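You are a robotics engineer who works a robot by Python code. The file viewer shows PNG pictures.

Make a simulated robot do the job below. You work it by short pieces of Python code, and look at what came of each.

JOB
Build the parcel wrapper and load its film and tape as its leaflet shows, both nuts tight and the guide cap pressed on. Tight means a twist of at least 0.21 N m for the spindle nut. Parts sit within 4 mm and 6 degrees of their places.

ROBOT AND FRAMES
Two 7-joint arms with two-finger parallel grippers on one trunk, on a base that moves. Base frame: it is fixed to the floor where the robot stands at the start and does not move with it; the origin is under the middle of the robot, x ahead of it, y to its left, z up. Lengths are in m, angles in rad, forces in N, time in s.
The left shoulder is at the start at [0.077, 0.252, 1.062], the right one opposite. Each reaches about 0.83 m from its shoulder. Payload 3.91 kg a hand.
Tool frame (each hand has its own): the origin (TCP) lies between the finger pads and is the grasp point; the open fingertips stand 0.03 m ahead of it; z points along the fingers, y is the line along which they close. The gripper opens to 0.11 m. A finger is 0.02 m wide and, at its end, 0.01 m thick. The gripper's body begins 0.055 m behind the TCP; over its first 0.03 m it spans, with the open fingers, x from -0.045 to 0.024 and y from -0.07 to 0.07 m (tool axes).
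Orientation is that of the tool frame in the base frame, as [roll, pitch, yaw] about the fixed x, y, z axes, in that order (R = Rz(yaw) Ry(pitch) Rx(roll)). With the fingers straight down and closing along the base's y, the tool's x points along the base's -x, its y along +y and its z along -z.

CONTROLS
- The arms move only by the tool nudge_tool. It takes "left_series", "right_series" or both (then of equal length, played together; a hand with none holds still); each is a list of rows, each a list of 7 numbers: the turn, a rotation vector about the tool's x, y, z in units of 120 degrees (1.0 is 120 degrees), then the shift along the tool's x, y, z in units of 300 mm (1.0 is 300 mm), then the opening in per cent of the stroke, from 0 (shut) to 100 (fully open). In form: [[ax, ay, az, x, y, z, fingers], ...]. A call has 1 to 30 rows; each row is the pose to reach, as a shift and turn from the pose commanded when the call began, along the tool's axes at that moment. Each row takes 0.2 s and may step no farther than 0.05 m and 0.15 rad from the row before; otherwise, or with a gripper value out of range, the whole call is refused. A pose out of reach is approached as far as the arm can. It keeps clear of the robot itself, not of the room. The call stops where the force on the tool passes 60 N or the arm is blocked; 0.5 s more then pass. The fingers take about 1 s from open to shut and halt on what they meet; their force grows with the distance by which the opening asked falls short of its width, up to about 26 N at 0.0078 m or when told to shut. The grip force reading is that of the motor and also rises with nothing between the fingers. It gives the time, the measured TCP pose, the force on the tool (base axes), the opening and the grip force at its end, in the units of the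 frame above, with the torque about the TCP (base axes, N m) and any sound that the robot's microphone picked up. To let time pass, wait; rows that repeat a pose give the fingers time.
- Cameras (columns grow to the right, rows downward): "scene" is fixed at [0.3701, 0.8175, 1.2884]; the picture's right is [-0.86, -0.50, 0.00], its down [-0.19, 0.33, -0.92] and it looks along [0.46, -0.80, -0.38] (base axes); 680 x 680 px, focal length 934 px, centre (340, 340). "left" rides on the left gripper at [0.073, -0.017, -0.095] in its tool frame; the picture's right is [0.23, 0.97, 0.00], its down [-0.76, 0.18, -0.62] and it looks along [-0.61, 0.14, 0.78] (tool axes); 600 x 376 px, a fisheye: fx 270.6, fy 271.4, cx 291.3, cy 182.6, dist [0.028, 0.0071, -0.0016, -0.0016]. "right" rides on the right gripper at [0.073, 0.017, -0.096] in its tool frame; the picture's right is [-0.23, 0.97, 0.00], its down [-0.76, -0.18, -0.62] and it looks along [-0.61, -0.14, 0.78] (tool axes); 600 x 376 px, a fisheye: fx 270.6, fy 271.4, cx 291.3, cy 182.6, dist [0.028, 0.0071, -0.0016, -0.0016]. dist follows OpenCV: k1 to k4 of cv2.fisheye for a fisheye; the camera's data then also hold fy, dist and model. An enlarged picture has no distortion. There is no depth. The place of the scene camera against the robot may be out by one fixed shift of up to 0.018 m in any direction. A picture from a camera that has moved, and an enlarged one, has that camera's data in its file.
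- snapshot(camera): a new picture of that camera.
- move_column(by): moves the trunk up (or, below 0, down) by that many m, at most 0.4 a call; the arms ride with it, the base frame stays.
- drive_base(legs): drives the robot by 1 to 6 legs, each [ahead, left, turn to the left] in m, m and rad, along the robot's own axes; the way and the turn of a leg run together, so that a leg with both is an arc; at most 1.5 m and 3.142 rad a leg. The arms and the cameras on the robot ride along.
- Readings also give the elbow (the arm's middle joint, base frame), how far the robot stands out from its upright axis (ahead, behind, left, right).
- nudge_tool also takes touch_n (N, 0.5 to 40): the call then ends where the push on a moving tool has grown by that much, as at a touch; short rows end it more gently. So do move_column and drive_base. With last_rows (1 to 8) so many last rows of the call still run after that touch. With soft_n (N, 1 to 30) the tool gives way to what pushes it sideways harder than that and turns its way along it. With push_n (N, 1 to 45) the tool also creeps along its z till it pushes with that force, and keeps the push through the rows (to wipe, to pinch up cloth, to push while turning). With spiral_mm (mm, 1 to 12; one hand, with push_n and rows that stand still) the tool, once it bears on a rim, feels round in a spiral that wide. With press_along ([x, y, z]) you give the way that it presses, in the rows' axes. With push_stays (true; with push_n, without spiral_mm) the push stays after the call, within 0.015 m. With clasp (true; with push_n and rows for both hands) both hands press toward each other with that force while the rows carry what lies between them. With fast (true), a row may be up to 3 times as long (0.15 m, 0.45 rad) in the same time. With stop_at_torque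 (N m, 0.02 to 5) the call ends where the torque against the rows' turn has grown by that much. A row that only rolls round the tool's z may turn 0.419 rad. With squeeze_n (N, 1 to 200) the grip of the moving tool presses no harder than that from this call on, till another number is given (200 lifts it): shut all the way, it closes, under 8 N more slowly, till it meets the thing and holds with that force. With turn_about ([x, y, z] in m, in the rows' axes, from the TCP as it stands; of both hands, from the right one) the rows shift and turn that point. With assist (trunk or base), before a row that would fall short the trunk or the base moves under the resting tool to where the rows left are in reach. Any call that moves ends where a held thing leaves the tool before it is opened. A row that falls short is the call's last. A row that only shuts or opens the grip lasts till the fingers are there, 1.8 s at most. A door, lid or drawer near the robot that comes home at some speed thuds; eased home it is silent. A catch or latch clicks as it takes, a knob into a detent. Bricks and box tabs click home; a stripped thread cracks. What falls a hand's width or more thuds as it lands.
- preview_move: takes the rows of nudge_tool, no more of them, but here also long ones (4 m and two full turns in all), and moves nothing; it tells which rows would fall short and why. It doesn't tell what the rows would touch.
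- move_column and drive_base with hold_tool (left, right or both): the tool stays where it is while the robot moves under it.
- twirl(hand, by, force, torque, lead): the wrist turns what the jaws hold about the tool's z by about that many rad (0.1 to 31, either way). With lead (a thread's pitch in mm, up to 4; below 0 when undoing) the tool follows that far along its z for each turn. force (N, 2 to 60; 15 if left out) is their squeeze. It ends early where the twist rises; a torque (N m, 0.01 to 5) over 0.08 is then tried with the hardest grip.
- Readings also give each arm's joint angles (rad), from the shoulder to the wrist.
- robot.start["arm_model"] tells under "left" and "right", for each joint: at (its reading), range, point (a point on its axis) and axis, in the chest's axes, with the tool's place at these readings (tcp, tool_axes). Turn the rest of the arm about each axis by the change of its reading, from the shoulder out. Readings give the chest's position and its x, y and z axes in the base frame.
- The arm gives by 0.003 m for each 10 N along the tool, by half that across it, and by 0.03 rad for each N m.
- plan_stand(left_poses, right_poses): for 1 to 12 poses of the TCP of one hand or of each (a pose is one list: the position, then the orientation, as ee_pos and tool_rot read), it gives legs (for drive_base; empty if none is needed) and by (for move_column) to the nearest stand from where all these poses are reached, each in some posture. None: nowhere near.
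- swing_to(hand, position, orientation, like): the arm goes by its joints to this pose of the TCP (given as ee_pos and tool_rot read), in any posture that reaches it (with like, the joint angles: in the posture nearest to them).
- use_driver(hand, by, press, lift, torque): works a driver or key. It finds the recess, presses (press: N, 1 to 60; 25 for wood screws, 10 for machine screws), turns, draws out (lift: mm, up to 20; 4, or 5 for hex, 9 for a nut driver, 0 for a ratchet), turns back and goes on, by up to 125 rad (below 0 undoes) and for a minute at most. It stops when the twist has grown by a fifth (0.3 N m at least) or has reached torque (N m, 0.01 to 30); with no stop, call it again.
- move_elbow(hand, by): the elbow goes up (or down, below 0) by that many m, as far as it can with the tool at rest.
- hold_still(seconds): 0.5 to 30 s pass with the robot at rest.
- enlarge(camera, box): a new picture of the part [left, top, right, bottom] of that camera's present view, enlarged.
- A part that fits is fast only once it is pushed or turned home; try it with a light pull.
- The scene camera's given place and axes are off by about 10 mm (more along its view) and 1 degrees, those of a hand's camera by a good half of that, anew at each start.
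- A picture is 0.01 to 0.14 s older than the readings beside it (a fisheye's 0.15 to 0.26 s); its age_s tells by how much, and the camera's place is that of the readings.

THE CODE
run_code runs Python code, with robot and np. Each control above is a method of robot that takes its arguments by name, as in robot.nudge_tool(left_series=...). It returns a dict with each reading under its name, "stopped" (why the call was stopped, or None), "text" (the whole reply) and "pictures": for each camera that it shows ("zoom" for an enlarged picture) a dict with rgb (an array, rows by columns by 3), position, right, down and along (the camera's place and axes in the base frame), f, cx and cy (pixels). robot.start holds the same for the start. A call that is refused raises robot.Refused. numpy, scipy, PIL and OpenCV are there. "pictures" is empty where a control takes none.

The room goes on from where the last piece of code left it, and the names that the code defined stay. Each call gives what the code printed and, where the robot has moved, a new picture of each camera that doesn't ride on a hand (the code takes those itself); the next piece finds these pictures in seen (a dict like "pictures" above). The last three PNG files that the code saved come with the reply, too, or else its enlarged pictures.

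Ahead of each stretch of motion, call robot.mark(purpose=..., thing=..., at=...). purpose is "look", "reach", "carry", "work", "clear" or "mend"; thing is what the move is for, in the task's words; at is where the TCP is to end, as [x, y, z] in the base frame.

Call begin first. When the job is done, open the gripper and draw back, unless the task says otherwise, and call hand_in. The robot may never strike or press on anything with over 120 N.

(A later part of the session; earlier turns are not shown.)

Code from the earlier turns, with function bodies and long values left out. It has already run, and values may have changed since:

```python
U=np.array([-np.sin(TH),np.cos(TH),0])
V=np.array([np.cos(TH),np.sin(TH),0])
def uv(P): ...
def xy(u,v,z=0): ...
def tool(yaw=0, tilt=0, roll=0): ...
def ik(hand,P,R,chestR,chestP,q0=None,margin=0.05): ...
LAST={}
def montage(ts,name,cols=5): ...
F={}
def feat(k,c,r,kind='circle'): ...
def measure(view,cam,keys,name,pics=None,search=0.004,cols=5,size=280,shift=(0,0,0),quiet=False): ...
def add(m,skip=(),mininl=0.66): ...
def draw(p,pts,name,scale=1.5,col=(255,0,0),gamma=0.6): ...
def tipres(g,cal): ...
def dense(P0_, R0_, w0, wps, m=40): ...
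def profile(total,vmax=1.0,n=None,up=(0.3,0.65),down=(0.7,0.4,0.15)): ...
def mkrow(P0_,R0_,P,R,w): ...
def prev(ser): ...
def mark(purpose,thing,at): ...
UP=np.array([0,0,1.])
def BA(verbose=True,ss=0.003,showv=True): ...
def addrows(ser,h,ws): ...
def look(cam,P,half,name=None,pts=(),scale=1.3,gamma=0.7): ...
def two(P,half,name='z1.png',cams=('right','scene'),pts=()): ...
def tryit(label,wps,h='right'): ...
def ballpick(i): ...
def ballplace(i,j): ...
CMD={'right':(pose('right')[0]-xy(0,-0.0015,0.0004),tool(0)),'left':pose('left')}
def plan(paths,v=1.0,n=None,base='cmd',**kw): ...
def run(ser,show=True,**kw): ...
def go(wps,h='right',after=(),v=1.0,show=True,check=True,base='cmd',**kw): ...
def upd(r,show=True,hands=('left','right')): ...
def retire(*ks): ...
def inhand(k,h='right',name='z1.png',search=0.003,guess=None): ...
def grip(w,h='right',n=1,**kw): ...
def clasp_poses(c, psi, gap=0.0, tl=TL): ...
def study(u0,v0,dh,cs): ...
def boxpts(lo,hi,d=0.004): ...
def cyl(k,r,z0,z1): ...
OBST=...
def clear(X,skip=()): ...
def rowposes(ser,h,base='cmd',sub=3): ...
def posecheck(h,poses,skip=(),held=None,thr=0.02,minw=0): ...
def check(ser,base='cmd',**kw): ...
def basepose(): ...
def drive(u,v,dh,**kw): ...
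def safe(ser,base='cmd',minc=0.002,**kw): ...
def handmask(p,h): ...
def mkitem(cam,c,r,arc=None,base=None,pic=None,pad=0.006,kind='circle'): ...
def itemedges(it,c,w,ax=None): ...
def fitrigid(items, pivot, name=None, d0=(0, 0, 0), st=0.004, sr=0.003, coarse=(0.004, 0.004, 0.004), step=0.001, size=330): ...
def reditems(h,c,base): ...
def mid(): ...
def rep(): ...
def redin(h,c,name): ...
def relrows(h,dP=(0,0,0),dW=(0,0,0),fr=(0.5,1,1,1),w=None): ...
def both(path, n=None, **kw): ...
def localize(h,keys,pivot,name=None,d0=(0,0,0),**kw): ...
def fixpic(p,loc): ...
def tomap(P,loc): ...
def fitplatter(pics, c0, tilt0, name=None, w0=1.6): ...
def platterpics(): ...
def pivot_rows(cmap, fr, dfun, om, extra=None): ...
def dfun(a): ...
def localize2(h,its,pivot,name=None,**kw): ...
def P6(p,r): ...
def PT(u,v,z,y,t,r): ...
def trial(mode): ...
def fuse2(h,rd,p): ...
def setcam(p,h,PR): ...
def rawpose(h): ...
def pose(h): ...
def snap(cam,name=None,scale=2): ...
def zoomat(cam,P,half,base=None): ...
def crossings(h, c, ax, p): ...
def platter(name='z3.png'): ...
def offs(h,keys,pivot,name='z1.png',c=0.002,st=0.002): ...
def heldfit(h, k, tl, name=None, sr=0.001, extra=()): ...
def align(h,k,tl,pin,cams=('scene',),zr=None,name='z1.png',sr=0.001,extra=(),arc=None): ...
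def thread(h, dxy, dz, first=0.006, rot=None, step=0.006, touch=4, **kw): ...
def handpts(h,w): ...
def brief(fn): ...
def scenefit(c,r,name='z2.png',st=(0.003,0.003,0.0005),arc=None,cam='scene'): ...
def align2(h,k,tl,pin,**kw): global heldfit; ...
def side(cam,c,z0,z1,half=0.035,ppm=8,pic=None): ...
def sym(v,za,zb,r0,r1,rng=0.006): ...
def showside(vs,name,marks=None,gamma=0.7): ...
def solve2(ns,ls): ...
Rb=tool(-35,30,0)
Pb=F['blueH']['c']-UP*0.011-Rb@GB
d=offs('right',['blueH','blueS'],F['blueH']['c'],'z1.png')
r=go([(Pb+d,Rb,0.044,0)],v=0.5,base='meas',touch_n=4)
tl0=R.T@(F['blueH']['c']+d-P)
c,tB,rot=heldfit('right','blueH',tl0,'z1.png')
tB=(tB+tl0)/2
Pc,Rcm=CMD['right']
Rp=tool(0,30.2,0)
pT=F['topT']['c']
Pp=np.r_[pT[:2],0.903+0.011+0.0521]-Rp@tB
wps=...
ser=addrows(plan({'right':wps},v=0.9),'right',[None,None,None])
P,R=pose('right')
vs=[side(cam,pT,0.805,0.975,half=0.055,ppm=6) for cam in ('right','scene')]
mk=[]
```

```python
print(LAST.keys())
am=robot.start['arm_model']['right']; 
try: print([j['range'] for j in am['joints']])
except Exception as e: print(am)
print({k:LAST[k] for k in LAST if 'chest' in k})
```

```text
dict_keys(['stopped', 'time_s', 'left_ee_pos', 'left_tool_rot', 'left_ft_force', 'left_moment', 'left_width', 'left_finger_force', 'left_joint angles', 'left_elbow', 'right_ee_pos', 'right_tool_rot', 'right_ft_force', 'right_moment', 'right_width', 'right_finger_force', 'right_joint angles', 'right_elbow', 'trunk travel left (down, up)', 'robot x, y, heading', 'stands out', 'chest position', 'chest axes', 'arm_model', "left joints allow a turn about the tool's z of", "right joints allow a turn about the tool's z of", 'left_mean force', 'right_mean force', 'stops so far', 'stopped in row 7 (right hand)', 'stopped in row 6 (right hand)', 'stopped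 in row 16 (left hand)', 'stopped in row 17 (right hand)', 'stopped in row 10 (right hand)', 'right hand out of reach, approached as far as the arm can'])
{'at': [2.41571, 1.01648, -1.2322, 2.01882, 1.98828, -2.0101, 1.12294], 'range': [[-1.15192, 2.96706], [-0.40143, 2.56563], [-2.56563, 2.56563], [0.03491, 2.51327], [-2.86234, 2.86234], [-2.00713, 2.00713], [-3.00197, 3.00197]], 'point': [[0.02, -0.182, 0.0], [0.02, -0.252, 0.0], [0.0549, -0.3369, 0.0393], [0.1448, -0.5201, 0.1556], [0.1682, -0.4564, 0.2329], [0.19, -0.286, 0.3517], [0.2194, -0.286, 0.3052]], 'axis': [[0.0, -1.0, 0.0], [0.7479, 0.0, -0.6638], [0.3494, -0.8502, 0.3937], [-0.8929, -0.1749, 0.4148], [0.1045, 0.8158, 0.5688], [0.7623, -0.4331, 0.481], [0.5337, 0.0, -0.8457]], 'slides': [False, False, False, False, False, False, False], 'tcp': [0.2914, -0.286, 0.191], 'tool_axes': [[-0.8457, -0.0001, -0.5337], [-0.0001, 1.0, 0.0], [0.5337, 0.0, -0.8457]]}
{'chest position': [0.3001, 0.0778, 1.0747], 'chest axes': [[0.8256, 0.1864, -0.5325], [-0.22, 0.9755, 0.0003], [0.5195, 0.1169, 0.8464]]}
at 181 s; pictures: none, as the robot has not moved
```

```python
def chest(): return np.array(LAST['chest axes']).T,np.array(LAST['chest position'])
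def qat(h,P,R):
    R_,P_=chest(); o=ik(h,P,R,R_,P_,np.array(LAST[h+'_joint angles'])); return o
R_,P_=chest()
sh=P_+R_@np.array([0.02,-0.252,0]); print('shoulder',uv(sh))
P,R=pose('right'); print('now',np.linalg.norm(P-0.19*R[:,2]-sh), LAST['right_joint angles'])
for y_ in (0,-10,-20,-30):
    Rp=tool(y_,30.2,0); Pp=np.r_[pT[:2],0.903+0.011+0.0521]-Rp@tB
    print(y_,[round(np.linalg.norm(Pp-UP*z-0.19*Rp[:,2]-sh),3) for z in (0,0.05,0.1)],qat('right',Pp,Rp),qat('right',Pp-UP*0.1,Rp))
```

```text
shoulder [-0.2416  0.3272  1.064 ]
now 0.25740925774134255 [2.267, 0.845, -1.372, 2.51, 1.347, -1.761, 1.691]
0 [np.float64(0.275), np.float64(0.267), np.float64(0.268)] (array([ 2.2802,  0.4718, -1.4156,  2.4485,  1.3342, -1.8134,  1.9228]), np.float64(9.007644457573307e-08), np.float64(5.175565615602706e-07), array([[ 0.3567, -0.096 ,  1.064 ],
       [ 0.3721, -0.1643,  1.064 ],
       [ 0.4679, -0.1892,  1.077 ],
       [ 0.6979, -0.2189,  1.1142],
       [ 0.6623, -0.123 ,  1.1257],
       [ 0.5372,  0.044 ,  1.1339],
       [ 0.5642,  0.0501,  1.0863]])) (array([ 1.8855,  0.4635, -1.4808,  2.4633,  0.9098, -1.9139,  1.8525]), np.float64(0.0017992103836824156), np.float64(0.007514967856954795), array([[ 0.3567, -0.096 ,  1.064 ],
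       [ 0.3721, -0.1643,  1.064 ],
       [ 0.4664, -0.1888,  1.0421],
       [ 0.6938, -0.2169,  0.9905],
       [ 0.6602, -0.1203,  1.0014],
       [ 0.5389,  0.0466,  1.0342],
       [ 0.5658,  0.0523,  0.9865]]))
-10 [np.float64(0.287), np.float64(0.279), np.float64(0.28)] (array([ 2.2951,  0.4107, -1.4346,  2.4054,  1.3728, -1.8855,  2.1068]), np.float64(1.2543385332185426e-07), np.float64(7.741796412384671e-07), array([[ 0.3567, -0.096 ,  1.064 ],
       [ 0.3721, -0.1643,  1.064 ],
       [ 0.4689, -0.1833,  1.0788],
       [ 0.6998, -0.1987,  1.1193],
       [ 0.6627, -0.1033,  1.129 ],
       [ 0.5348,  0.0618,  1.1339],
       [ 0.5625,  0.0631,  1.0863]])) (array([ 2.0462,  0.4082, -1.6188,  2.4298,  1.0164, -1.8771,  2.1289]), np.float64(1.4449413565212716e-07), np.float64(9.948495409092095e-07), array([[ 0.3567, -0.096 ,  1.064 ],
       [ 0.3721, -0.1643,  1.064 ],
       [ 0.4698, -0.1829,  1.0561],
       [ 0.7034, -0.1968,  1.0352],
       [ 0.6652, -0.1013,  1.0325],
       [ 0.5348,  0.0618,  1.0339],
       [ 0.5625,  0.0631,  0.9863]]))
-20 [np.float64(0.302), np.float64(0.294), np.float64(0.295)] (array([ 2.3092,  0.3577, -1.4546,  2.3536,  1.4227, -1.9427,  2.2813]), np.float64(1.5632948071383725e-07), np.float64(9.912926378057664e-07), array([[ 0.3567, -0.096 ,  1.064 ],
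       [ 0.3721, -0.1643,  1.064 ],
       [ 0.4696, -0.1781,  1.0804],
       [ 0.7003, -0.1811,  1.124 ],
       [ 0.6633, -0.0855,  1.1321],
       [ 0.5356,  0.0798,  1.1339],
       [ 0.5631,  0.0763,  1.0863]])) (array([ 2.0435,  0.3535, -1.6131,  2.3771,  1.0757, -1.9511,  2.2988]), np.float64(1.6345388931374825e-07), np.float64(1.1412322487396102e-06), array([[ 0.3567, -0.096 ,  1.064 ],
       [ 0.3721, -0.1643,  1.064 ],
       [ 0.4707, -0.1775,  1.0556],
       [ 0.7045, -0.1786,  1.0341],
       [ 0.6663, -0.0832,  1.0318],
       [ 0.5356,  0.0798,  1.0339],
       [ 0.5631,  0.0763,  0.9863]]))
-30 [np.float64(0.318), np.float64(0.311), np.float64(0.312)] (array([ 2.3507,  0.3154, -1.4983,  2.2952,  1.4922, -1.9571,  2.4493]), np.float64(1.818985495619987e-07), np.float64(1.21675361329479e-06), array([[ 0.3567, -0.096 ,  1.064 ],
       [ 0.3721, -0.1643,  1.064 ],
       [ 0.4693, -0.1741,  1.0845],
       [ 0.6982, -0.1674,  1.1366],
       [ 0.6632, -0.0708,  1.1408],
       [ 0.5395,  0.0973,  1.1339],
       [ 0.5659,  0.0891,  1.0863]])) (array([ 2.0969,  0.3049, -1.652 ,  2.3179,  1.1721, -1.9571,  2.4868]), np.float64(1.90297354924087e-07), np.float64(1.415329365316033e-06), array([[ 0.3567, -0.096 ,  1.064 ],
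       [ 0.3721, -0.1643,  1.064 ],
       [ 0.4715, -0.1726,  1.0606],
       [ 0.7059, -0.1622,  1.05  ],
       [ 0.6686, -0.0666,  1.043 ],
       [ 0.5395,  0.0973,  1.0339],
       [ 0.5659,  0.0891,  0.9863]]))
at 181 s; pictures: none, as the robot has not moved
```

```python
Rp=tool(-10,30.2,0); Pp=np.r_[pT[:2],0.903+0.011+0.0521]-Rp@tB
P,R=pose('right')
wps=[(xy(-0.12,0.654,0.976),Rp,None,0.04),(Pp,Rp,None,0)]
ser=addrows(plan({'right':wps},v=0.7),'right',[None,None,None])
safe(ser,thr=0.03)
mark('carry','blue hub',Pp-UP*0.097)
run(ser)
P,R=pose('right'); print(uv(P+R@tB))
vs=[side(cam,pT,0.805,0.975,half=0.055,ppm=6) for cam in ('right','scene')]
mk=[]
for v,(za,zb) in zip(vs,((0.82,0.845),(0.84,0.87))):
    sp=sym(v,za,zb,0.0036,0.0043); sc_=sym(v,0.915,0.925,0.036,0.047)
    print(v['cam'],uv(v['n']),sp*1000,sc_*1000); mk.append([(sp,za,zb,0.004),(sc_,0.915,0.925,0.045)])
showside(vs,'z1.png',mk)
```

```text
right near: []
t 182.9 stopped: None
  right uvz [-0.0726  0.6316  0.9695] ytr [-9.97 30.2   0.05] F [-0.2  0.1 -1.2] M [0.0, -0.01, 0.0] w 0.0272 grip 21.8 q [ 2.48  0.42 -1.57  2.4   1.44 -1.72  2.13] elb [-0.35  0.62  1.17]
  >> stops so far: 1, the hardest at 60 N
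   err mm [ 0.4  2.  -0.1]
[-0.0741  0.639   0.966 ]
right [-0.9569 -0.2903  0.    ] -0.6666666666666666 -5.0
scene [-0.1035 -0.9946  0.    ] -0.16666666666666666 -0.6666666666666666
at 183 s; pictures: scene, z1.png
```

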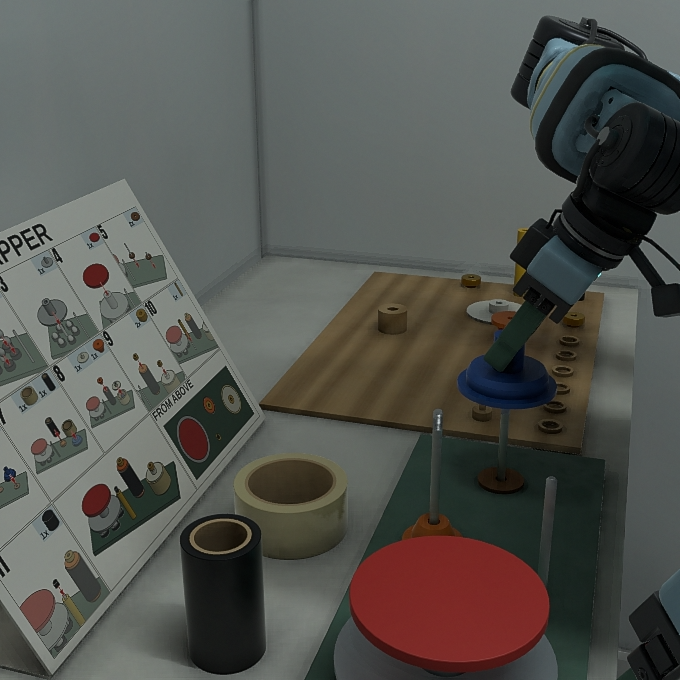

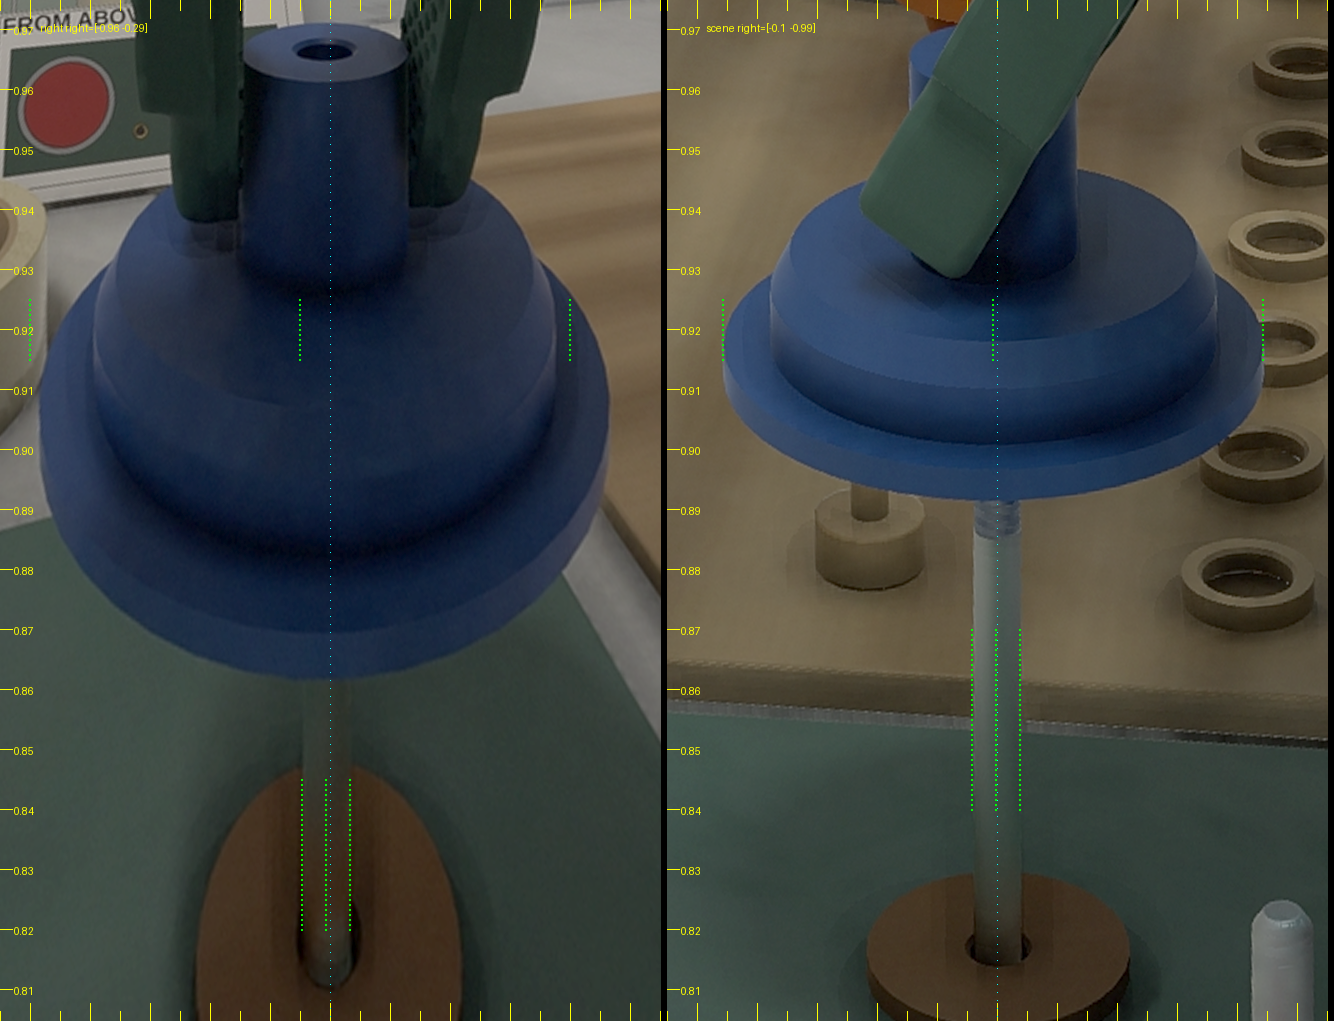

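```python
dd=solve2([v['n'] for v in vs],[-0.0003,-0.00065]); print(uv(dd)*1000)
r=thread('right',-dd,-0.0985,first=0.006,step=0.007,touch=5)
P,R=pose('right'); print(uv(P+R@tB))
vs=[side(cam,pT,0.79,0.91,half=0.055,ppm=6) for cam in ('right','scene')]; showside(vs,'z1.png')
```

```text
[0.119  0.6411 0.    ]
t 188.0 stopped: stopped in row 17 (right hand): the force on the tool changed by as much as was asked; the commanded pose now lies on the row's line, as far along as the tool got
  right uvz [-0.0734  0.6311  0.873 ] ytr [-10.01  30.23   0.04] F [-0.7  0.1  0.2] M [0.0, -0.01, 0.02] w 0.0273 grip 23.0 q [ 2.28  0.38 -1.8   2.43  1.11 -1.68  2.24] elb [-0.34  0.64  1.1 ]
  >> stops so far: 1, the hardest at 60 N | stopped in row 17 (right hand): the force on the tool changed by as much as was asked; the commanded pose now lies on the row's line, as far along as the tool got
[-0.0749  0.6385  0.8695]
at 188 s; pictures: scene, z1.png
```

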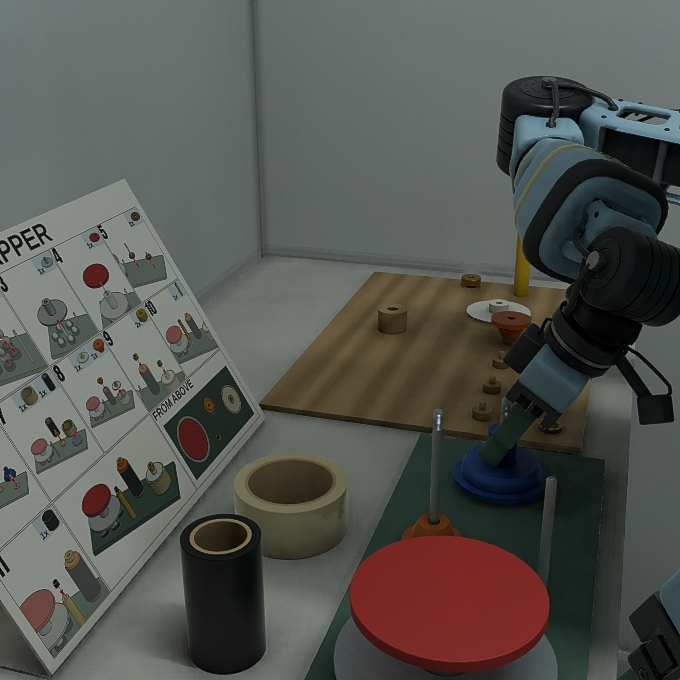

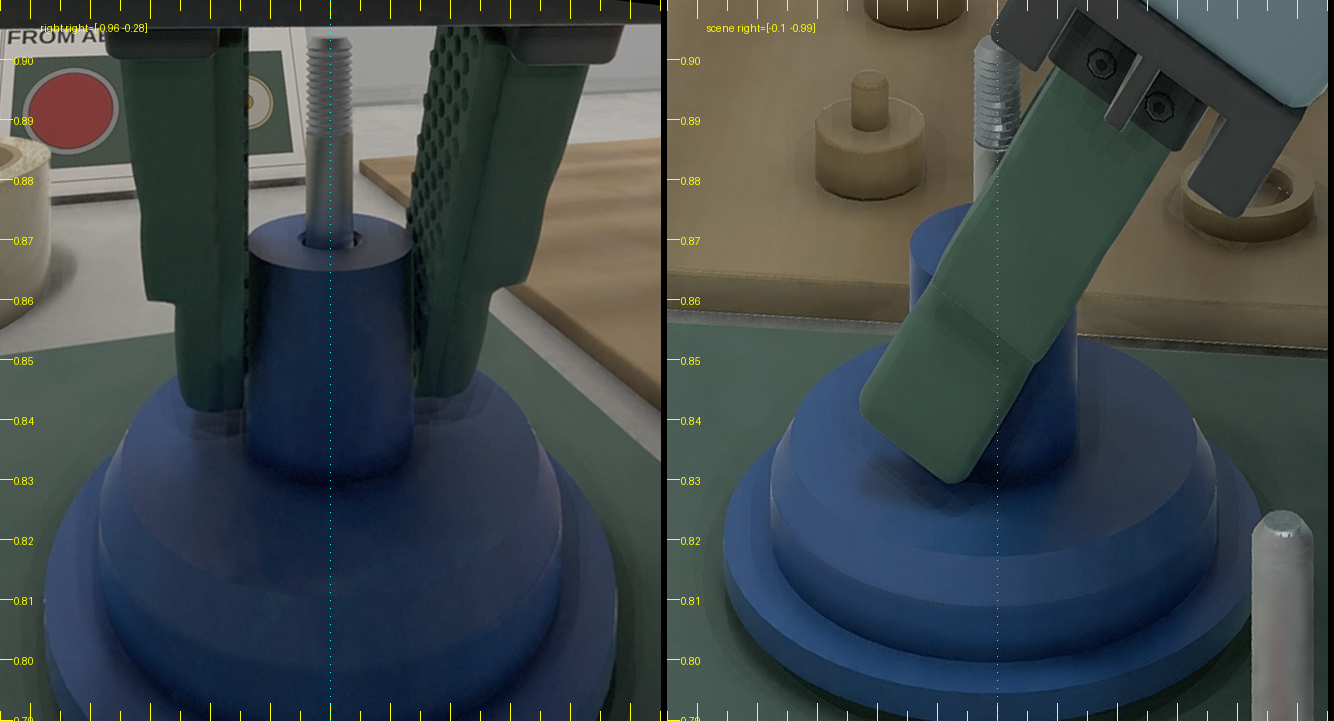

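```python
OBST['blueD']=(pT[:2].copy(),0.045,0.8128,0.8368); OBST['blueH']=(pT[:2].copy(),0.014,0.8128,0.869)
print(F['tape'],F['tapeI'],F['film'])
for y_,t_ in ((30,0),(30,10),(20,10),(40,10)):
    Rt=tool(y_,t_,0); GT=np.array([0,0,0.017])
    Pt=F['tape']['c']-UP*0.013-Rt@GT
    Pq=np.r_[pT[:2],0.8698-0.013]-Rt@GT
    print(y_,t_)
    posecheck('right',[(Pt,Rt,0.11),(Pt+UP*0.05,Rt,0.11)],thr=0.03)
    posecheck('right',[(Pq,Rt,0.11),(Pq+UP*0.09,Rt,0.11)],thr=0.03)
    for P_ in (Pt,Pq,Pq+UP*0.092):
        o=qat('right',P_,Rt); print('   ',o[0].round(2),round(o[1],4))
```

```text
{'c': array([0.7827, 0.2116, 0.849 ]), 'r': 0.0505, 'kind': 'circle', 'sd': array([0.0094, 0.0143, 0.0104])} {'c': array([0.7827, 0.2116, 0.849 ]), 'r': 0.038, 'kind': 'circle'} {'c': array([0.7396, 0.3697, 0.8996]), 'r': 0.02195, 'kind': 'circle', 'fixr': False, 'sd': array([0.0003, 0.0003, 0.0008])}
30 0
right near: [('tape', 'finger', 4, '0/1'), ('floor', 'finger', 10, '0/1')]
right near: [('pinT', 'body', 11, '0/1'), ('blueD', 'finger', 12, '0/1')]
    [ 2.11  0.07 -1.61  1.23  1.57 -1.52  0.64] 0.0
    [ 2.17  0.53 -1.62  2.17  1.58 -1.53  1.12] 0.0
    [ 2.29  0.52 -1.44  2.13  1.8  -1.67  1.11] 0.0
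30 10
right near: [('tape', 'finger', 4, '0/1'), ('floor', 'finger', 9, '0/1')]
right near: [('pinT', 'body', 11, '0/1'), ('blueD', 'finger', 12, '0/1'), ('floor', 'finger', 29, '0/1')]
    [ 2.12  0.17 -1.63  1.44  1.44 -1.38  0.77] 0.0
    [ 2.24  0.58 -1.7   2.3   1.43 -1.4   1.22] 0.0
    [ 2.29  0.58 -1.42  2.26  1.66 -1.6   1.17] 0.0
20 10
right near: [('tape', 'finger', 4, '0/1'), ('floor', 'finger', 9, '0/1'), ('pinF', 'cam', 19, '0/1')]
right near: [('pinT', 'body', 11, '0/1'), ('blueD', 'finger', 12, '0/1'), ('floor', 'finger', 29, '0/1')]
    [ 2.11  0.15 -1.62  1.44  1.42 -1.41  0.95] 0.0
    [ 2.23  0.56 -1.68  2.3   1.42 -1.44  1.41] 0.0
    [ 2.31  0.56 -1.44  2.26  1.66 -1.61  1.36] 0.0
40 10
right near: [('tape', 'finger', 4, '0/1'), ('floor', 'finger', 9, '0/1')]
right near: [('pinT', 'body', 11, '0/1'), ('blueD', 'finger', 12, '0/1'), ('floor', 'finger', 29, '0/1')]
    [ 2.12  0.18 -1.63  1.44  1.47 -1.36  0.58] 0.0
    [ 2.23  0.6  -1.69  2.3   1.44 -1.37  1.02] 0.0
    [ 2.27  0.6  -1.41  2.26  1.67 -1.59  0.98] 0.0
at 188 s; pictures: none, as the robot has not moved
```

```python
Rt=tool(30,10,0); GT=np.array([0,0,0.017])
Pt=F['tape']['c']-UP*0.013-Rt@GT
P,R=pose('right')
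mark('clear','blue hub',P)
grip(0.042)
Pc,Rcm=CMD['right']
wps=[(Pc+UP*0.075,None,None,0.03),(xy(-0.06,0.73,0.965),tool(10,20,0),0.08,0.05),(Pt+UP*0.075-U*0.02,Rt,0.11,0.03),(Pt+UP*0.042,Rt,0.11,0)]
ser=addrows(plan({'right':wps},v=1.0),'right',[None,None]); print(len(ser['right_series']))
safe(ser,skip=('blueH','blueD'),thr=0.03)
mark('reach','tape roll',Pt)
run(ser)
d=offs('right',['tape','tapeI'],F['tape']['c'],'z1.png',c=0.004,st=0.004); print(uv(d)*1000)
vs=[side(cam,F['tape']['c'],0.78,0.89,half=0.07,ppm=5) for cam in ('right','scene')]; showside(vs,'z2.png')
```

```text
t 188.6 stopped: None
  right uvz [-0.0734  0.6311  0.873 ] ytr [-10.01  30.22   0.04] F [-0.8 -0.5 -0.5] M [-0.02, 0.0, 0.0] w 0.0424 grip 0.0 q [ 2.28  0.38 -1.8   2.43  1.11 -1.68  2.24] elb [-0.34  0.64  1.1 ]
  >> stops so far: 1, the hardest at 60 N
   err mm [ 0. -0. -0.]
13
right near: [('tape', 'finger', 15, '33/39'), ('pinT', 'body', 16, '0/39'), ('pinT', 'finger', 16, '7/39'), ('wT', 'finger', 26, '0/39'), ('floor', 'finger', 29, '0/39')]
t 191.3 stopped: None
  right uvz [0.0337 0.8067 0.8942] ytr [29.76 10.11 -0.15] F [-0.6 -0.1  0.2] M [-0.02, -0.01, 0.02] w 0.1102 grip 0.1 q [ 2.2   0.17 -1.62  1.44  1.52 -1.42  0.77] elb [-0.27  0.66  1.09]
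  >> stops so far: 1, the hardest at 60 N
   err mm [-0.4 -0.7 -0.5]
shift uvz mm [-2.25  0.45 -1.42] turn mrad [ 1.7 -4.7 -0. ] sd [0.1 0.1 0.2 3.4 2.4 1.5] inl ['111/160', '105/160']
[-2.2463  0.454  -1.4237]
at 191 s; pictures: scene, z1.png, z2.png
```

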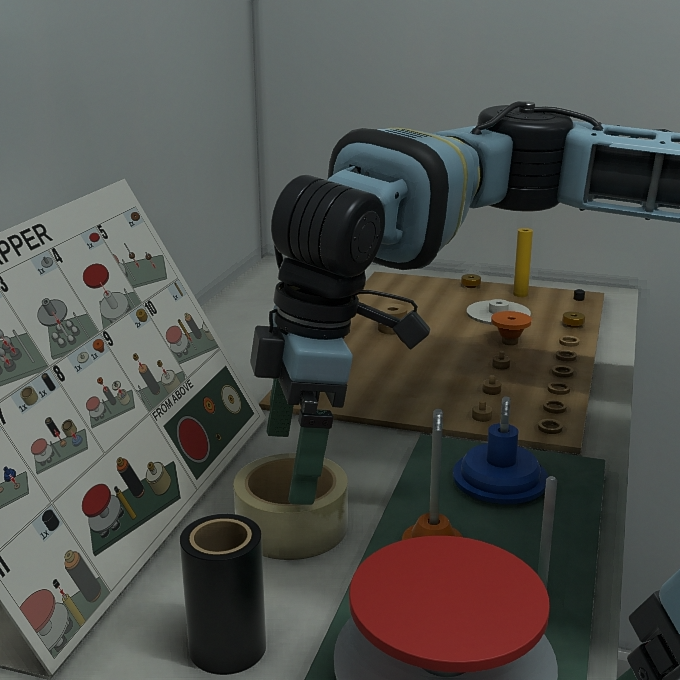

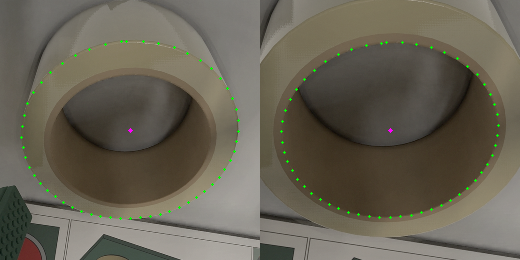

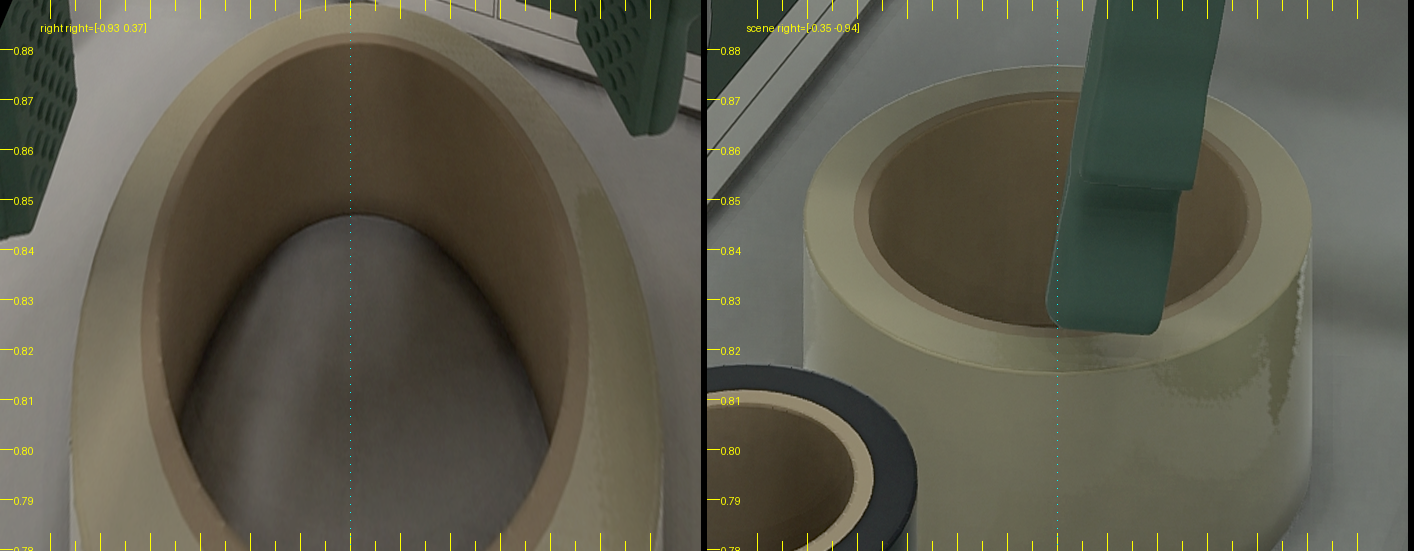

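```python
d=-0.0024*U+0.0006*V-0.001*UP
r=go([(Pt+d,Rt,0.11,0)],v=0.5,base='meas',touch_n=4)
assert r['stopped'] is None
grip(0.095)
P,R=pose('right')
tl0=R.T@(F['tape']['c']+d-P); print(tl0*1000)
c,tT,rot=heldfit('right','tapeI',tl0,'z1.png'); print(uv(c),rot)
vs=[side(cam,F['tape']['c']+d,0.78,0.89,half=0.07,ppm=5) for cam in ('right','scene')]; showside(vs,'z2.png')
```

```text
t 193.5 stopped: None
  right uvz [0.0318 0.8067 0.852 ] ytr [30.1  10.04  0.21] F [ 0.7  0.5 -0.3] M [0.01, -0.01, 0.01] w 0.1102 grip 0.1 q [ 2.14  0.17 -1.67  1.44  1.47 -1.35  0.77] elb [-0.26  0.66  1.07]
  >> stops so far: 1, the hardest at 60 N
   err mm [-0.1 -2.1 -0.3]
t 194.2 stopped: None
  right uvz [0.0318 0.8066 0.852 ] ytr [30.1  10.04  0.28] F [ 0.1 -0.3 -0.2] M [0.02, -0.04, 0.01] w 0.1017 grip 20.8 q [ 2.14  0.17 -1.67  1.44  1.47 -1.35  0.77] elb [-0.26  0.66  1.07]
  >> stops so far: 1, the hardest at 60 N
   err mm [-0.  -2.1 -0.2]
[-3.3138 -0.8558  4.6968]
shift uvz mm [ 0.59 -0.17 -1.18] turn mrad [ 0.1 -0.1 -0. ] sd [0.1 0.1 0.1 1.  1.  1. ] inl ['122/151']
tapeI in tool mm [-3.26 -0.25  5.88]
[0.0337 0.8104 0.8468] [-0.0001  0.     -0.    ]
at 194 s; pictures: scene, z1.png, z2.png
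```

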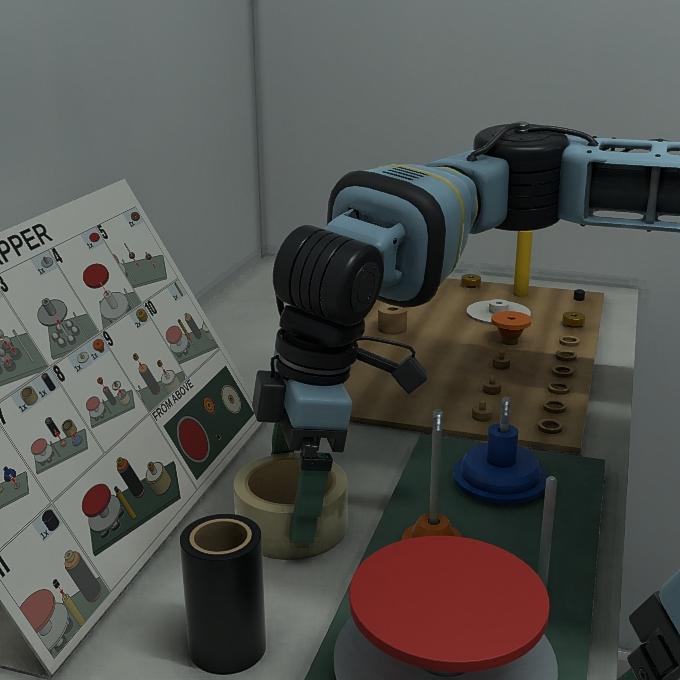

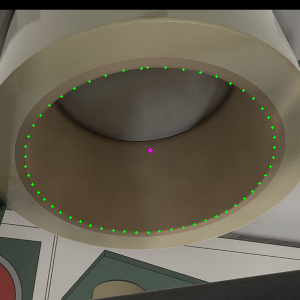

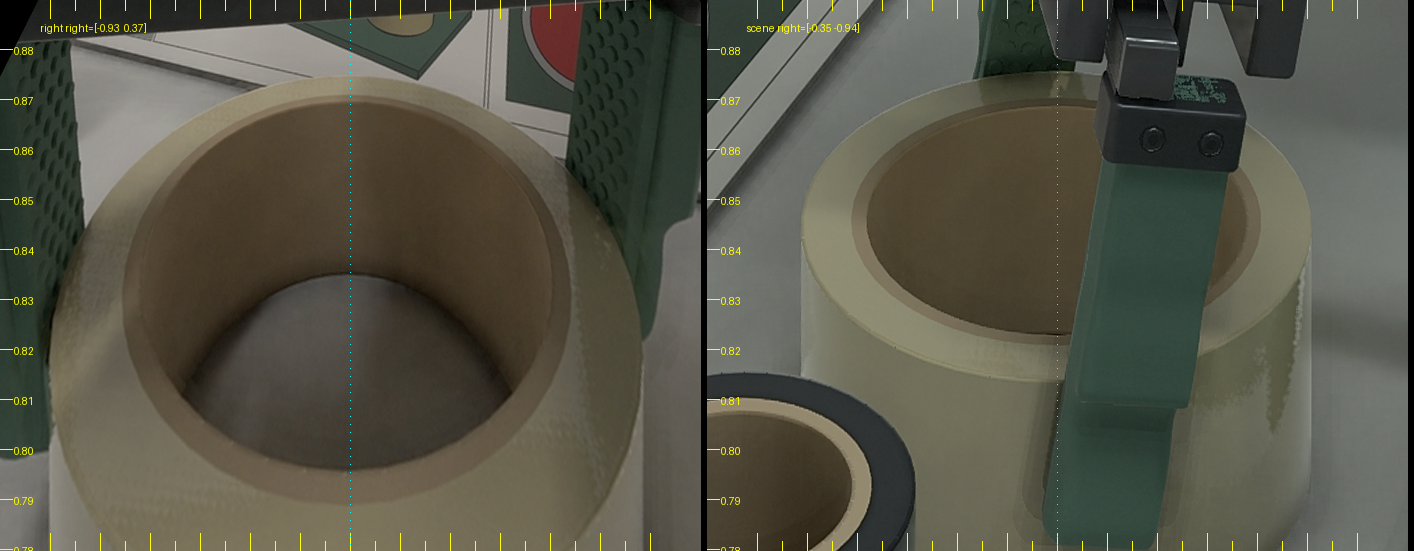

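```python
tT=np.array([-0.0033,-0.0003,0.005])
Pc,Rcm=CMD['right']
Pq=np.r_[pT[:2],0.8368+0.008+0.048]-Rt@tT
wps=[(Pc+UP*0.04,None,None,0.03),(xy(-0.05,0.775,0.965),None,None,0.05),(np.r_[Pq[:2],0.975],Rt,None,0.02),(Pq,Rt,None,0)]
ser=addrows(plan({'right':wps},v=0.8),'right',[None,None,None]); print(len(ser['right_series']))
safe(ser,skip=('tape',),thr=0.04)
def heldclear(ser,h,t_top,r,hgt,skip=(),base='cmd'):
    out={}
    for i,pp in enumerate(rowposes(ser,h,base)):
        P_,R_=pp[0],pp[1]; c=P_+R_@t_top
        for k,(cxy,rr,z0,z1) in OBST.items():
            if k in skip: continue
            dh=np.linalg.norm(c[:2]-cxy)-r-rr; dz=max(c[2]-hgt-z1,z0-c[2])
            g=np.hypot(max(dh,0),max(dz,0)) if (dh>0 or dz>0) else max(dh,dz)
            if g<out.get(k,(1,))[0]: out[k]=(g,i,round(dh*1000),round(dz*1000))
    print('held near:',[(k,round(v[0]*1000),v[1:]) for k,v in sorted(out.items(),key=lambda kv:kv[1][0]) if v[0]<0.04])
heldclear(ser,'right',tT,0.051,0.048,skip=('tape',))
for pp in rowposes(ser,'right')[::3]: print(uv(pp[0]+pp[1]@tT).round(3),end=' ')
```

```text
16
right near: [('floor', 'finger', 8, '0/48'), ('blueD', 'finger', 29, '39/48'), ('blueH', 'finger', 33, '39/48'), ('pinT', 'body', 35, '39/48')]
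held near: [('pinT', -55, (38, -55, -56)), ('blueH', -24, (39, -65, -24)), ('blueD', 8, (39, -96, 8)), ('wT', 29, (39, -73, 29))]
[0.034 0.812 0.848] [0.034 0.812 0.858] [0.03  0.811 0.881] [0.011 0.803 0.908] [-0.014  0.793  0.93 ] [-0.037  0.776  0.95 ] [-0.053  0.748  0.962] [-0.06   0.714  0.965] [-0.067  0.68   0.968] [-0.073  0.646  0.968] [-0.075  0.637  0.936] [-0.075  0.637  0.912] [-0.075  0.637  0.898] [-0.075  0.637  0.893] [-0.075  0.637  0.893] [-0.075  0.637  0.893] [-0.075  0.637  0.893]
at 194 s; pictures: scene
```

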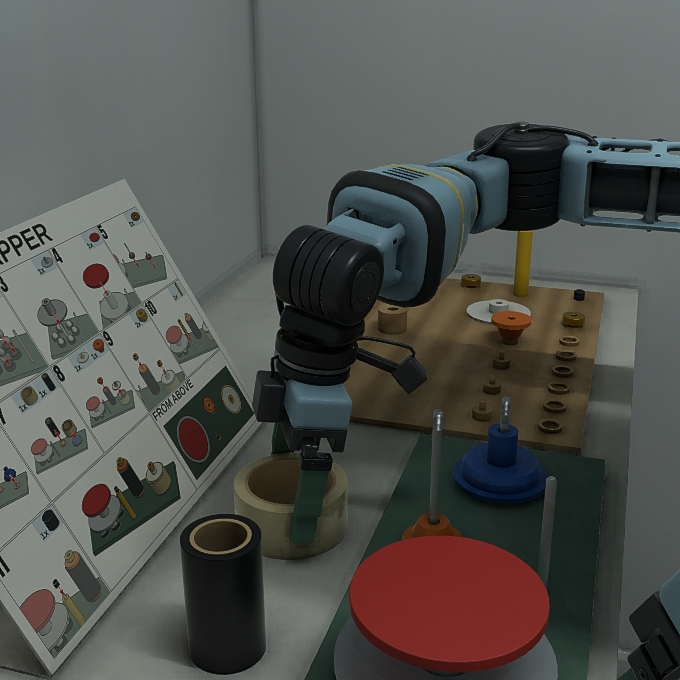

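```python
mark('carry','tape roll',Pq-UP*0.023)
run(ser)
del OBST['tape']
P,R=pose('right'); print(uv(P+R@tT))
vs=[side(cam,pT,0.79,0.93,half=0.065,ppm=5) for cam in ('right','scene')]; showside(vs,'z2.png')
```

```text
t 197.5 stopped: None
  right uvz [-0.0771  0.632   0.8968] ytr [30.19  9.79  0.1 ] F [-0.4 -0.8 -1.8] M [0.0, -0.02, 0.02] w 0.1017 grip 20.2 q [ 2.26  0.59 -1.62  2.31  1.5  -1.45  1.2 ] elb [-0.4   0.62  1.1 ]
  >> stops so far: 1, the hardest at 60 N
   err mm [-0.8 -1.2 -0.4]
[-0.0753  0.6357  0.8924]
at 198 s; pictures: scene, z2.png
```

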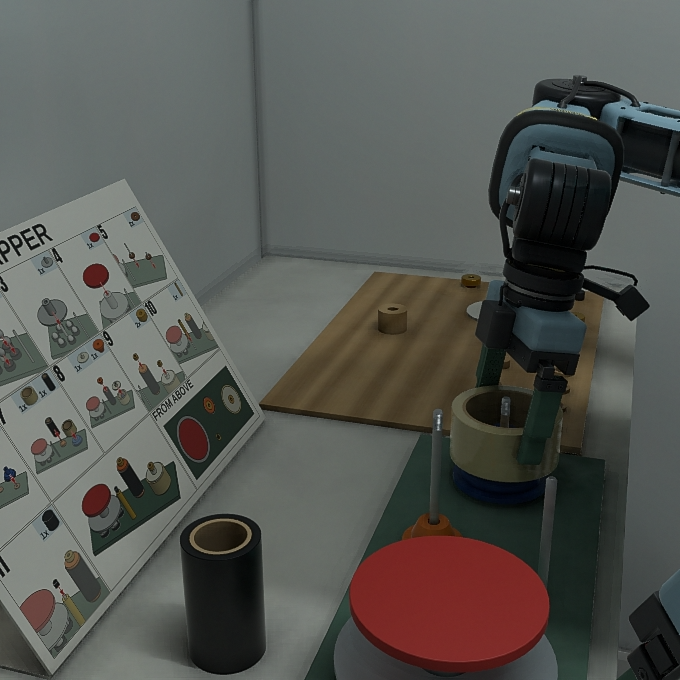

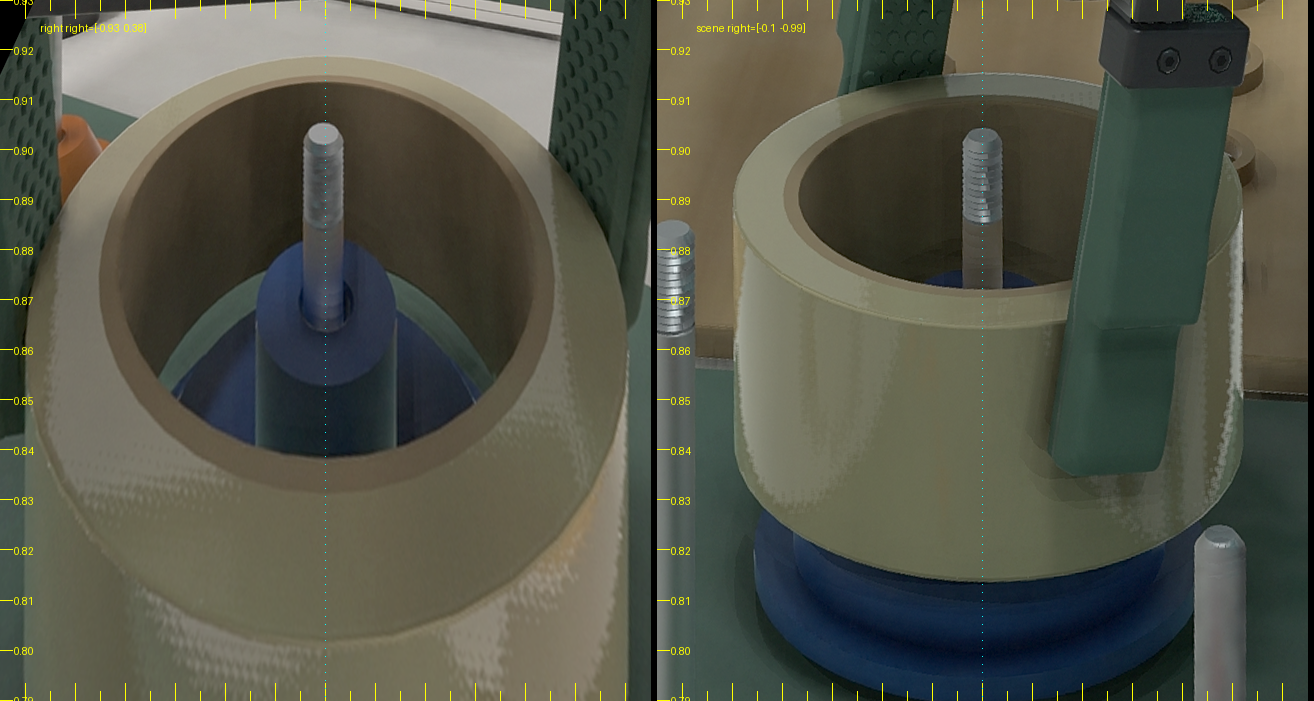

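```python
r=thread('right',0.0006*U+0.0014*V,-0.027,first=0.006,step=0.005,touch=6)
P,R=pose('right'); print(uv(P+R@tT))
vs=[side(cam,pT,0.78,0.92,half=0.065,ppm=5) for cam in ('right','scene')]; showside(vs,'z2.png')
```

```text
t 199.8 stopped: stopped in row 8 (right hand): the force on the tool changed by as much as was asked; the commanded pose now lies on the row's line, as far along as the tool got
  right uvz [-0.0757  0.6342  0.8749] ytr [30.19 10.05  0.25] F [0.1 0.3 0.6] M [0.01, -0.06, -0.01] w 0.1017 grip 20.9 q [ 2.21  0.58 -1.66  2.31  1.43 -1.44  1.21] elb [-0.4   0.62  1.08]
  >> stops so far: 1, the hardest at 60 N | stopped in row 8 (right hand): the force on the tool changed by as much as was asked; the commanded pose now lies on the row's line, as far along as the tool got
[-0.0739  0.6379  0.8706]
at 200 s; pictures: scene, z2.png
```

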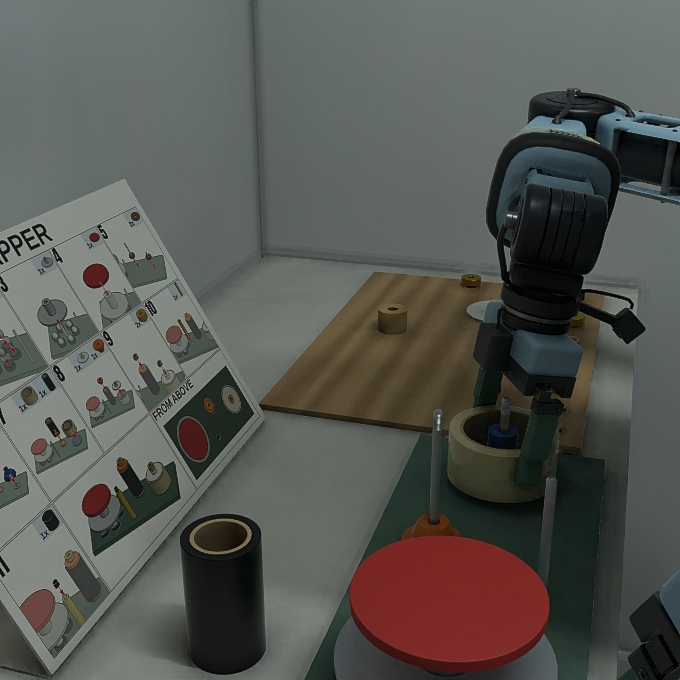

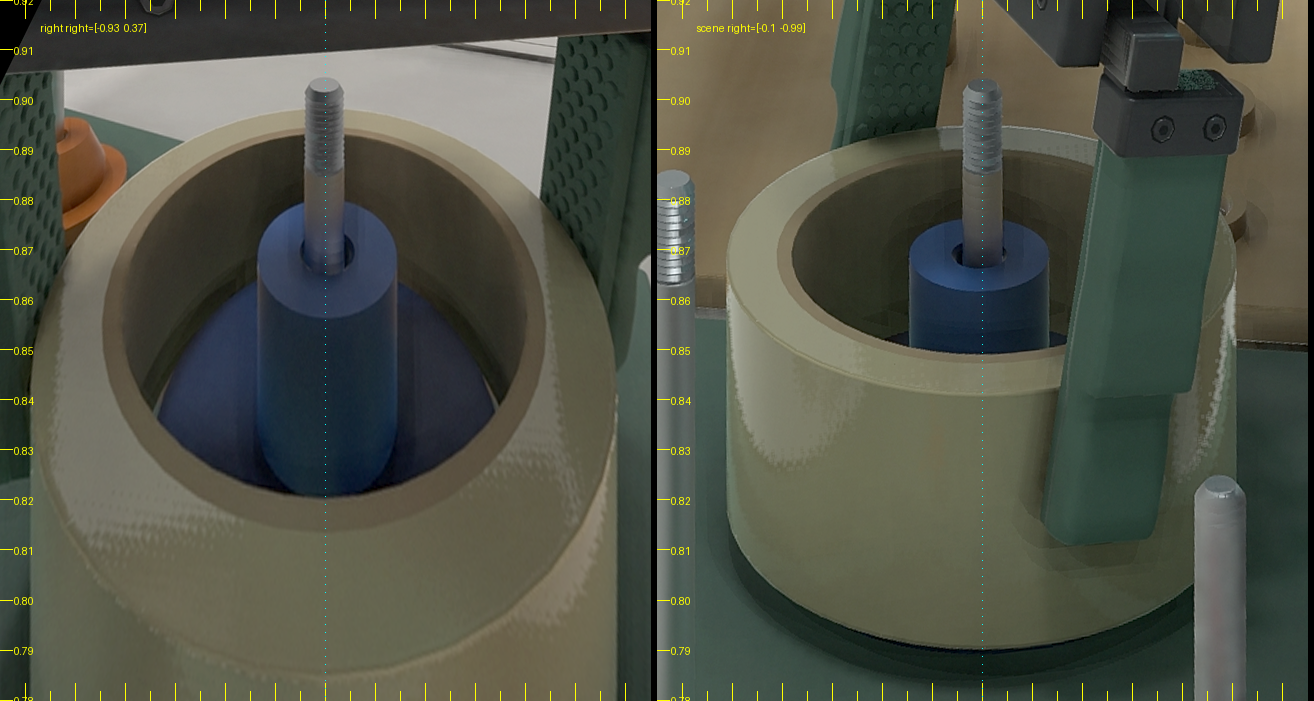

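```python
OBST['tape']=(pT[:2].copy(),0.051,0.8128,0.870)
pF=F['topF']['c']
GF=np.array([0,0,0.012])
for y_,t_ in ((-20,20),(-30,25),(-40,25),(0,25)):
    Rf=tool(y_,t_,0)
    Pf=F['film']['c']-UP*0.017-Rf@GF
    Pq=np.r_[pF[:2],0.9214-0.017]-Rf@GF
    print('film',y_,t_)
    posecheck('left',[(Pf,Rf,0.08),(Pf+UP*0.05,Rf,0.08)],skip=('film',),thr=0.04)
    posecheck('left',[(Pq,Rf,0.075),(Pq+UP*0.135,Rf,0.075)],thr=0.04)
    for P_ in (Pf,Pq,Pq+UP*0.135):
        o=qat('left',P_,Rf); print('   ',o[0].round(2),round(o[1],4))
for y_,t_ in ((0,5),(25,5),(45,5),(-30,5)):
    Rw=tool(y_,t_,0); GW=np.array([0,0,0.024])
    Pw=F['whiteH']['c']-UP*0.004-Rw@GW
    print('white',y_,t_)
    posecheck('right',[(Pw,Rw,0.044),(Pw+UP*0.03,Rw,0.044)],skip=('whiteH',),thr=0.04)
    o=qat('right',Pw,Rw); print('   ',o[0].round(2),round(o[1],4))
print(robot.start['arm_model']['left']['range'])
vs=[side(cam,F['film']['c'],0.78,0.92,half=0.045,ppm=5) for cam in ('left','scene')]; showside(vs,'z2.png')
```

```text
film -20 20
left near: []
left near: [('pinF', 'body', 13, '0/1'), ('pinF', 'finger', 33, '0/1'), ('tape', 'finger', 35, '0/1')]
    [ 2.01  0.81 -1.39  1.93  1.28 -1.43  0.77] 0.0
    [ 2.08  0.44 -1.42  2.2   1.26 -1.64  1.37] 0.0
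    [ 2.53  0.45 -1.45  2.07  1.7  -1.56  1.3 ] 0.0
film -30 25
left near: []
left near: [('pinF', 'body', 14, '0/1'), ('pinF', 'finger', 33, '0/1'), ('pinG', 'cam', 35, '0/1'), ('tape', 'finger', 36, '0/1')]
    [ 1.96  0.87 -1.35  1.97  1.26 -1.32  0.58] 0.0
    [ 2.01  0.5  -1.38  2.27  1.17 -1.59  1.2 ] 0.0
    [ 2.48  0.5  -1.39  2.14  1.61 -1.51  1.15] 0.0
film -40 25
left near: [('red', 'body', 39, '0/1')]
left near: [('pinF', 'body', 14, '0/1'), ('pinF', 'finger', 33, '0/1'), ('pinG', 'cam', 36, '0/1'), ('tape', 'finger', 37, '0/1')]
    [ 1.97  0.89 -1.36  1.94  1.35 -1.27  0.35] 0.0
    [ 2.01  0.54 -1.37  2.26  1.21 -1.5   1.  ] 0.0
    [ 2.46  0.54 -1.38  2.13  1.65 -1.46  0.95] 0.0
film 0 25
left near: []
left near: [('pinF', 'body', 14, '0/1'), ('pinF', 'finger', 33, '0/1'), ('tape', 'finger', 38, '0/1')]
    [ 1.95  0.77 -1.35  2.    1.09 -1.55  1.19] 0.0
    [ 2.05  0.35 -1.42  2.21  1.15 -1.82  1.77] 0.0
    [ 2.56  0.37 -1.46  2.09  1.61 -1.66  1.71] 0.0
white 0 5
right near: [('whiteD', 'finger', 2, '0/1'), ('floor', 'finger', 6, '0/1'), ('yel', 'body', 9, '0/1'), ('yel', 'finger', 37, '0/1'), ('coneU', 'finger', 38, '0/1')]
    [ 2.16  1.5  -1.7   1.69  1.54 -1.39  0.2 ] 0.0
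white 25 5
right near: [('whiteD', 'finger', 2, '0/1'), ('floor', 'finger', 6, '0/1'), ('yel', 'body', 14, '0/1'), ('yel', 'finger', 37, '0/1'), ('coneU', 'finger', 39, '0/1')]
    [ 2.16  1.5  -1.7   1.66  1.59 -1.39 -0.27] 0.0
white 45 5
right near: [('whiteD', 'finger', 2, '0/1'), ('floor', 'finger', 6, '0/1'), ('yel', 'body', 35, '0/1')]
    [ 2.16  1.49 -1.69  1.63  1.62 -1.4  -0.64] 0.0
white -30 5
right near: [('whiteD', 'finger', 2, '0/1'), ('floor', 'finger', 6, '0/1'), ('yel', 'body', 10, '0/1'), ('yel', 'finger', 40, '0/1')]
    [ 2.17  1.49 -1.7   1.71  1.5  -1.41  0.76] 0.0
[[-1.15192, 2.96706], [-0.40143, 2.56563], [-2.56563, 2.56563], [0.03491, 2.51327], [-2.86234, 2.86234], [-2.00713, 2.00713], [-3.00197, 3.00197]]
at 200 s; pictures: z2.png
```

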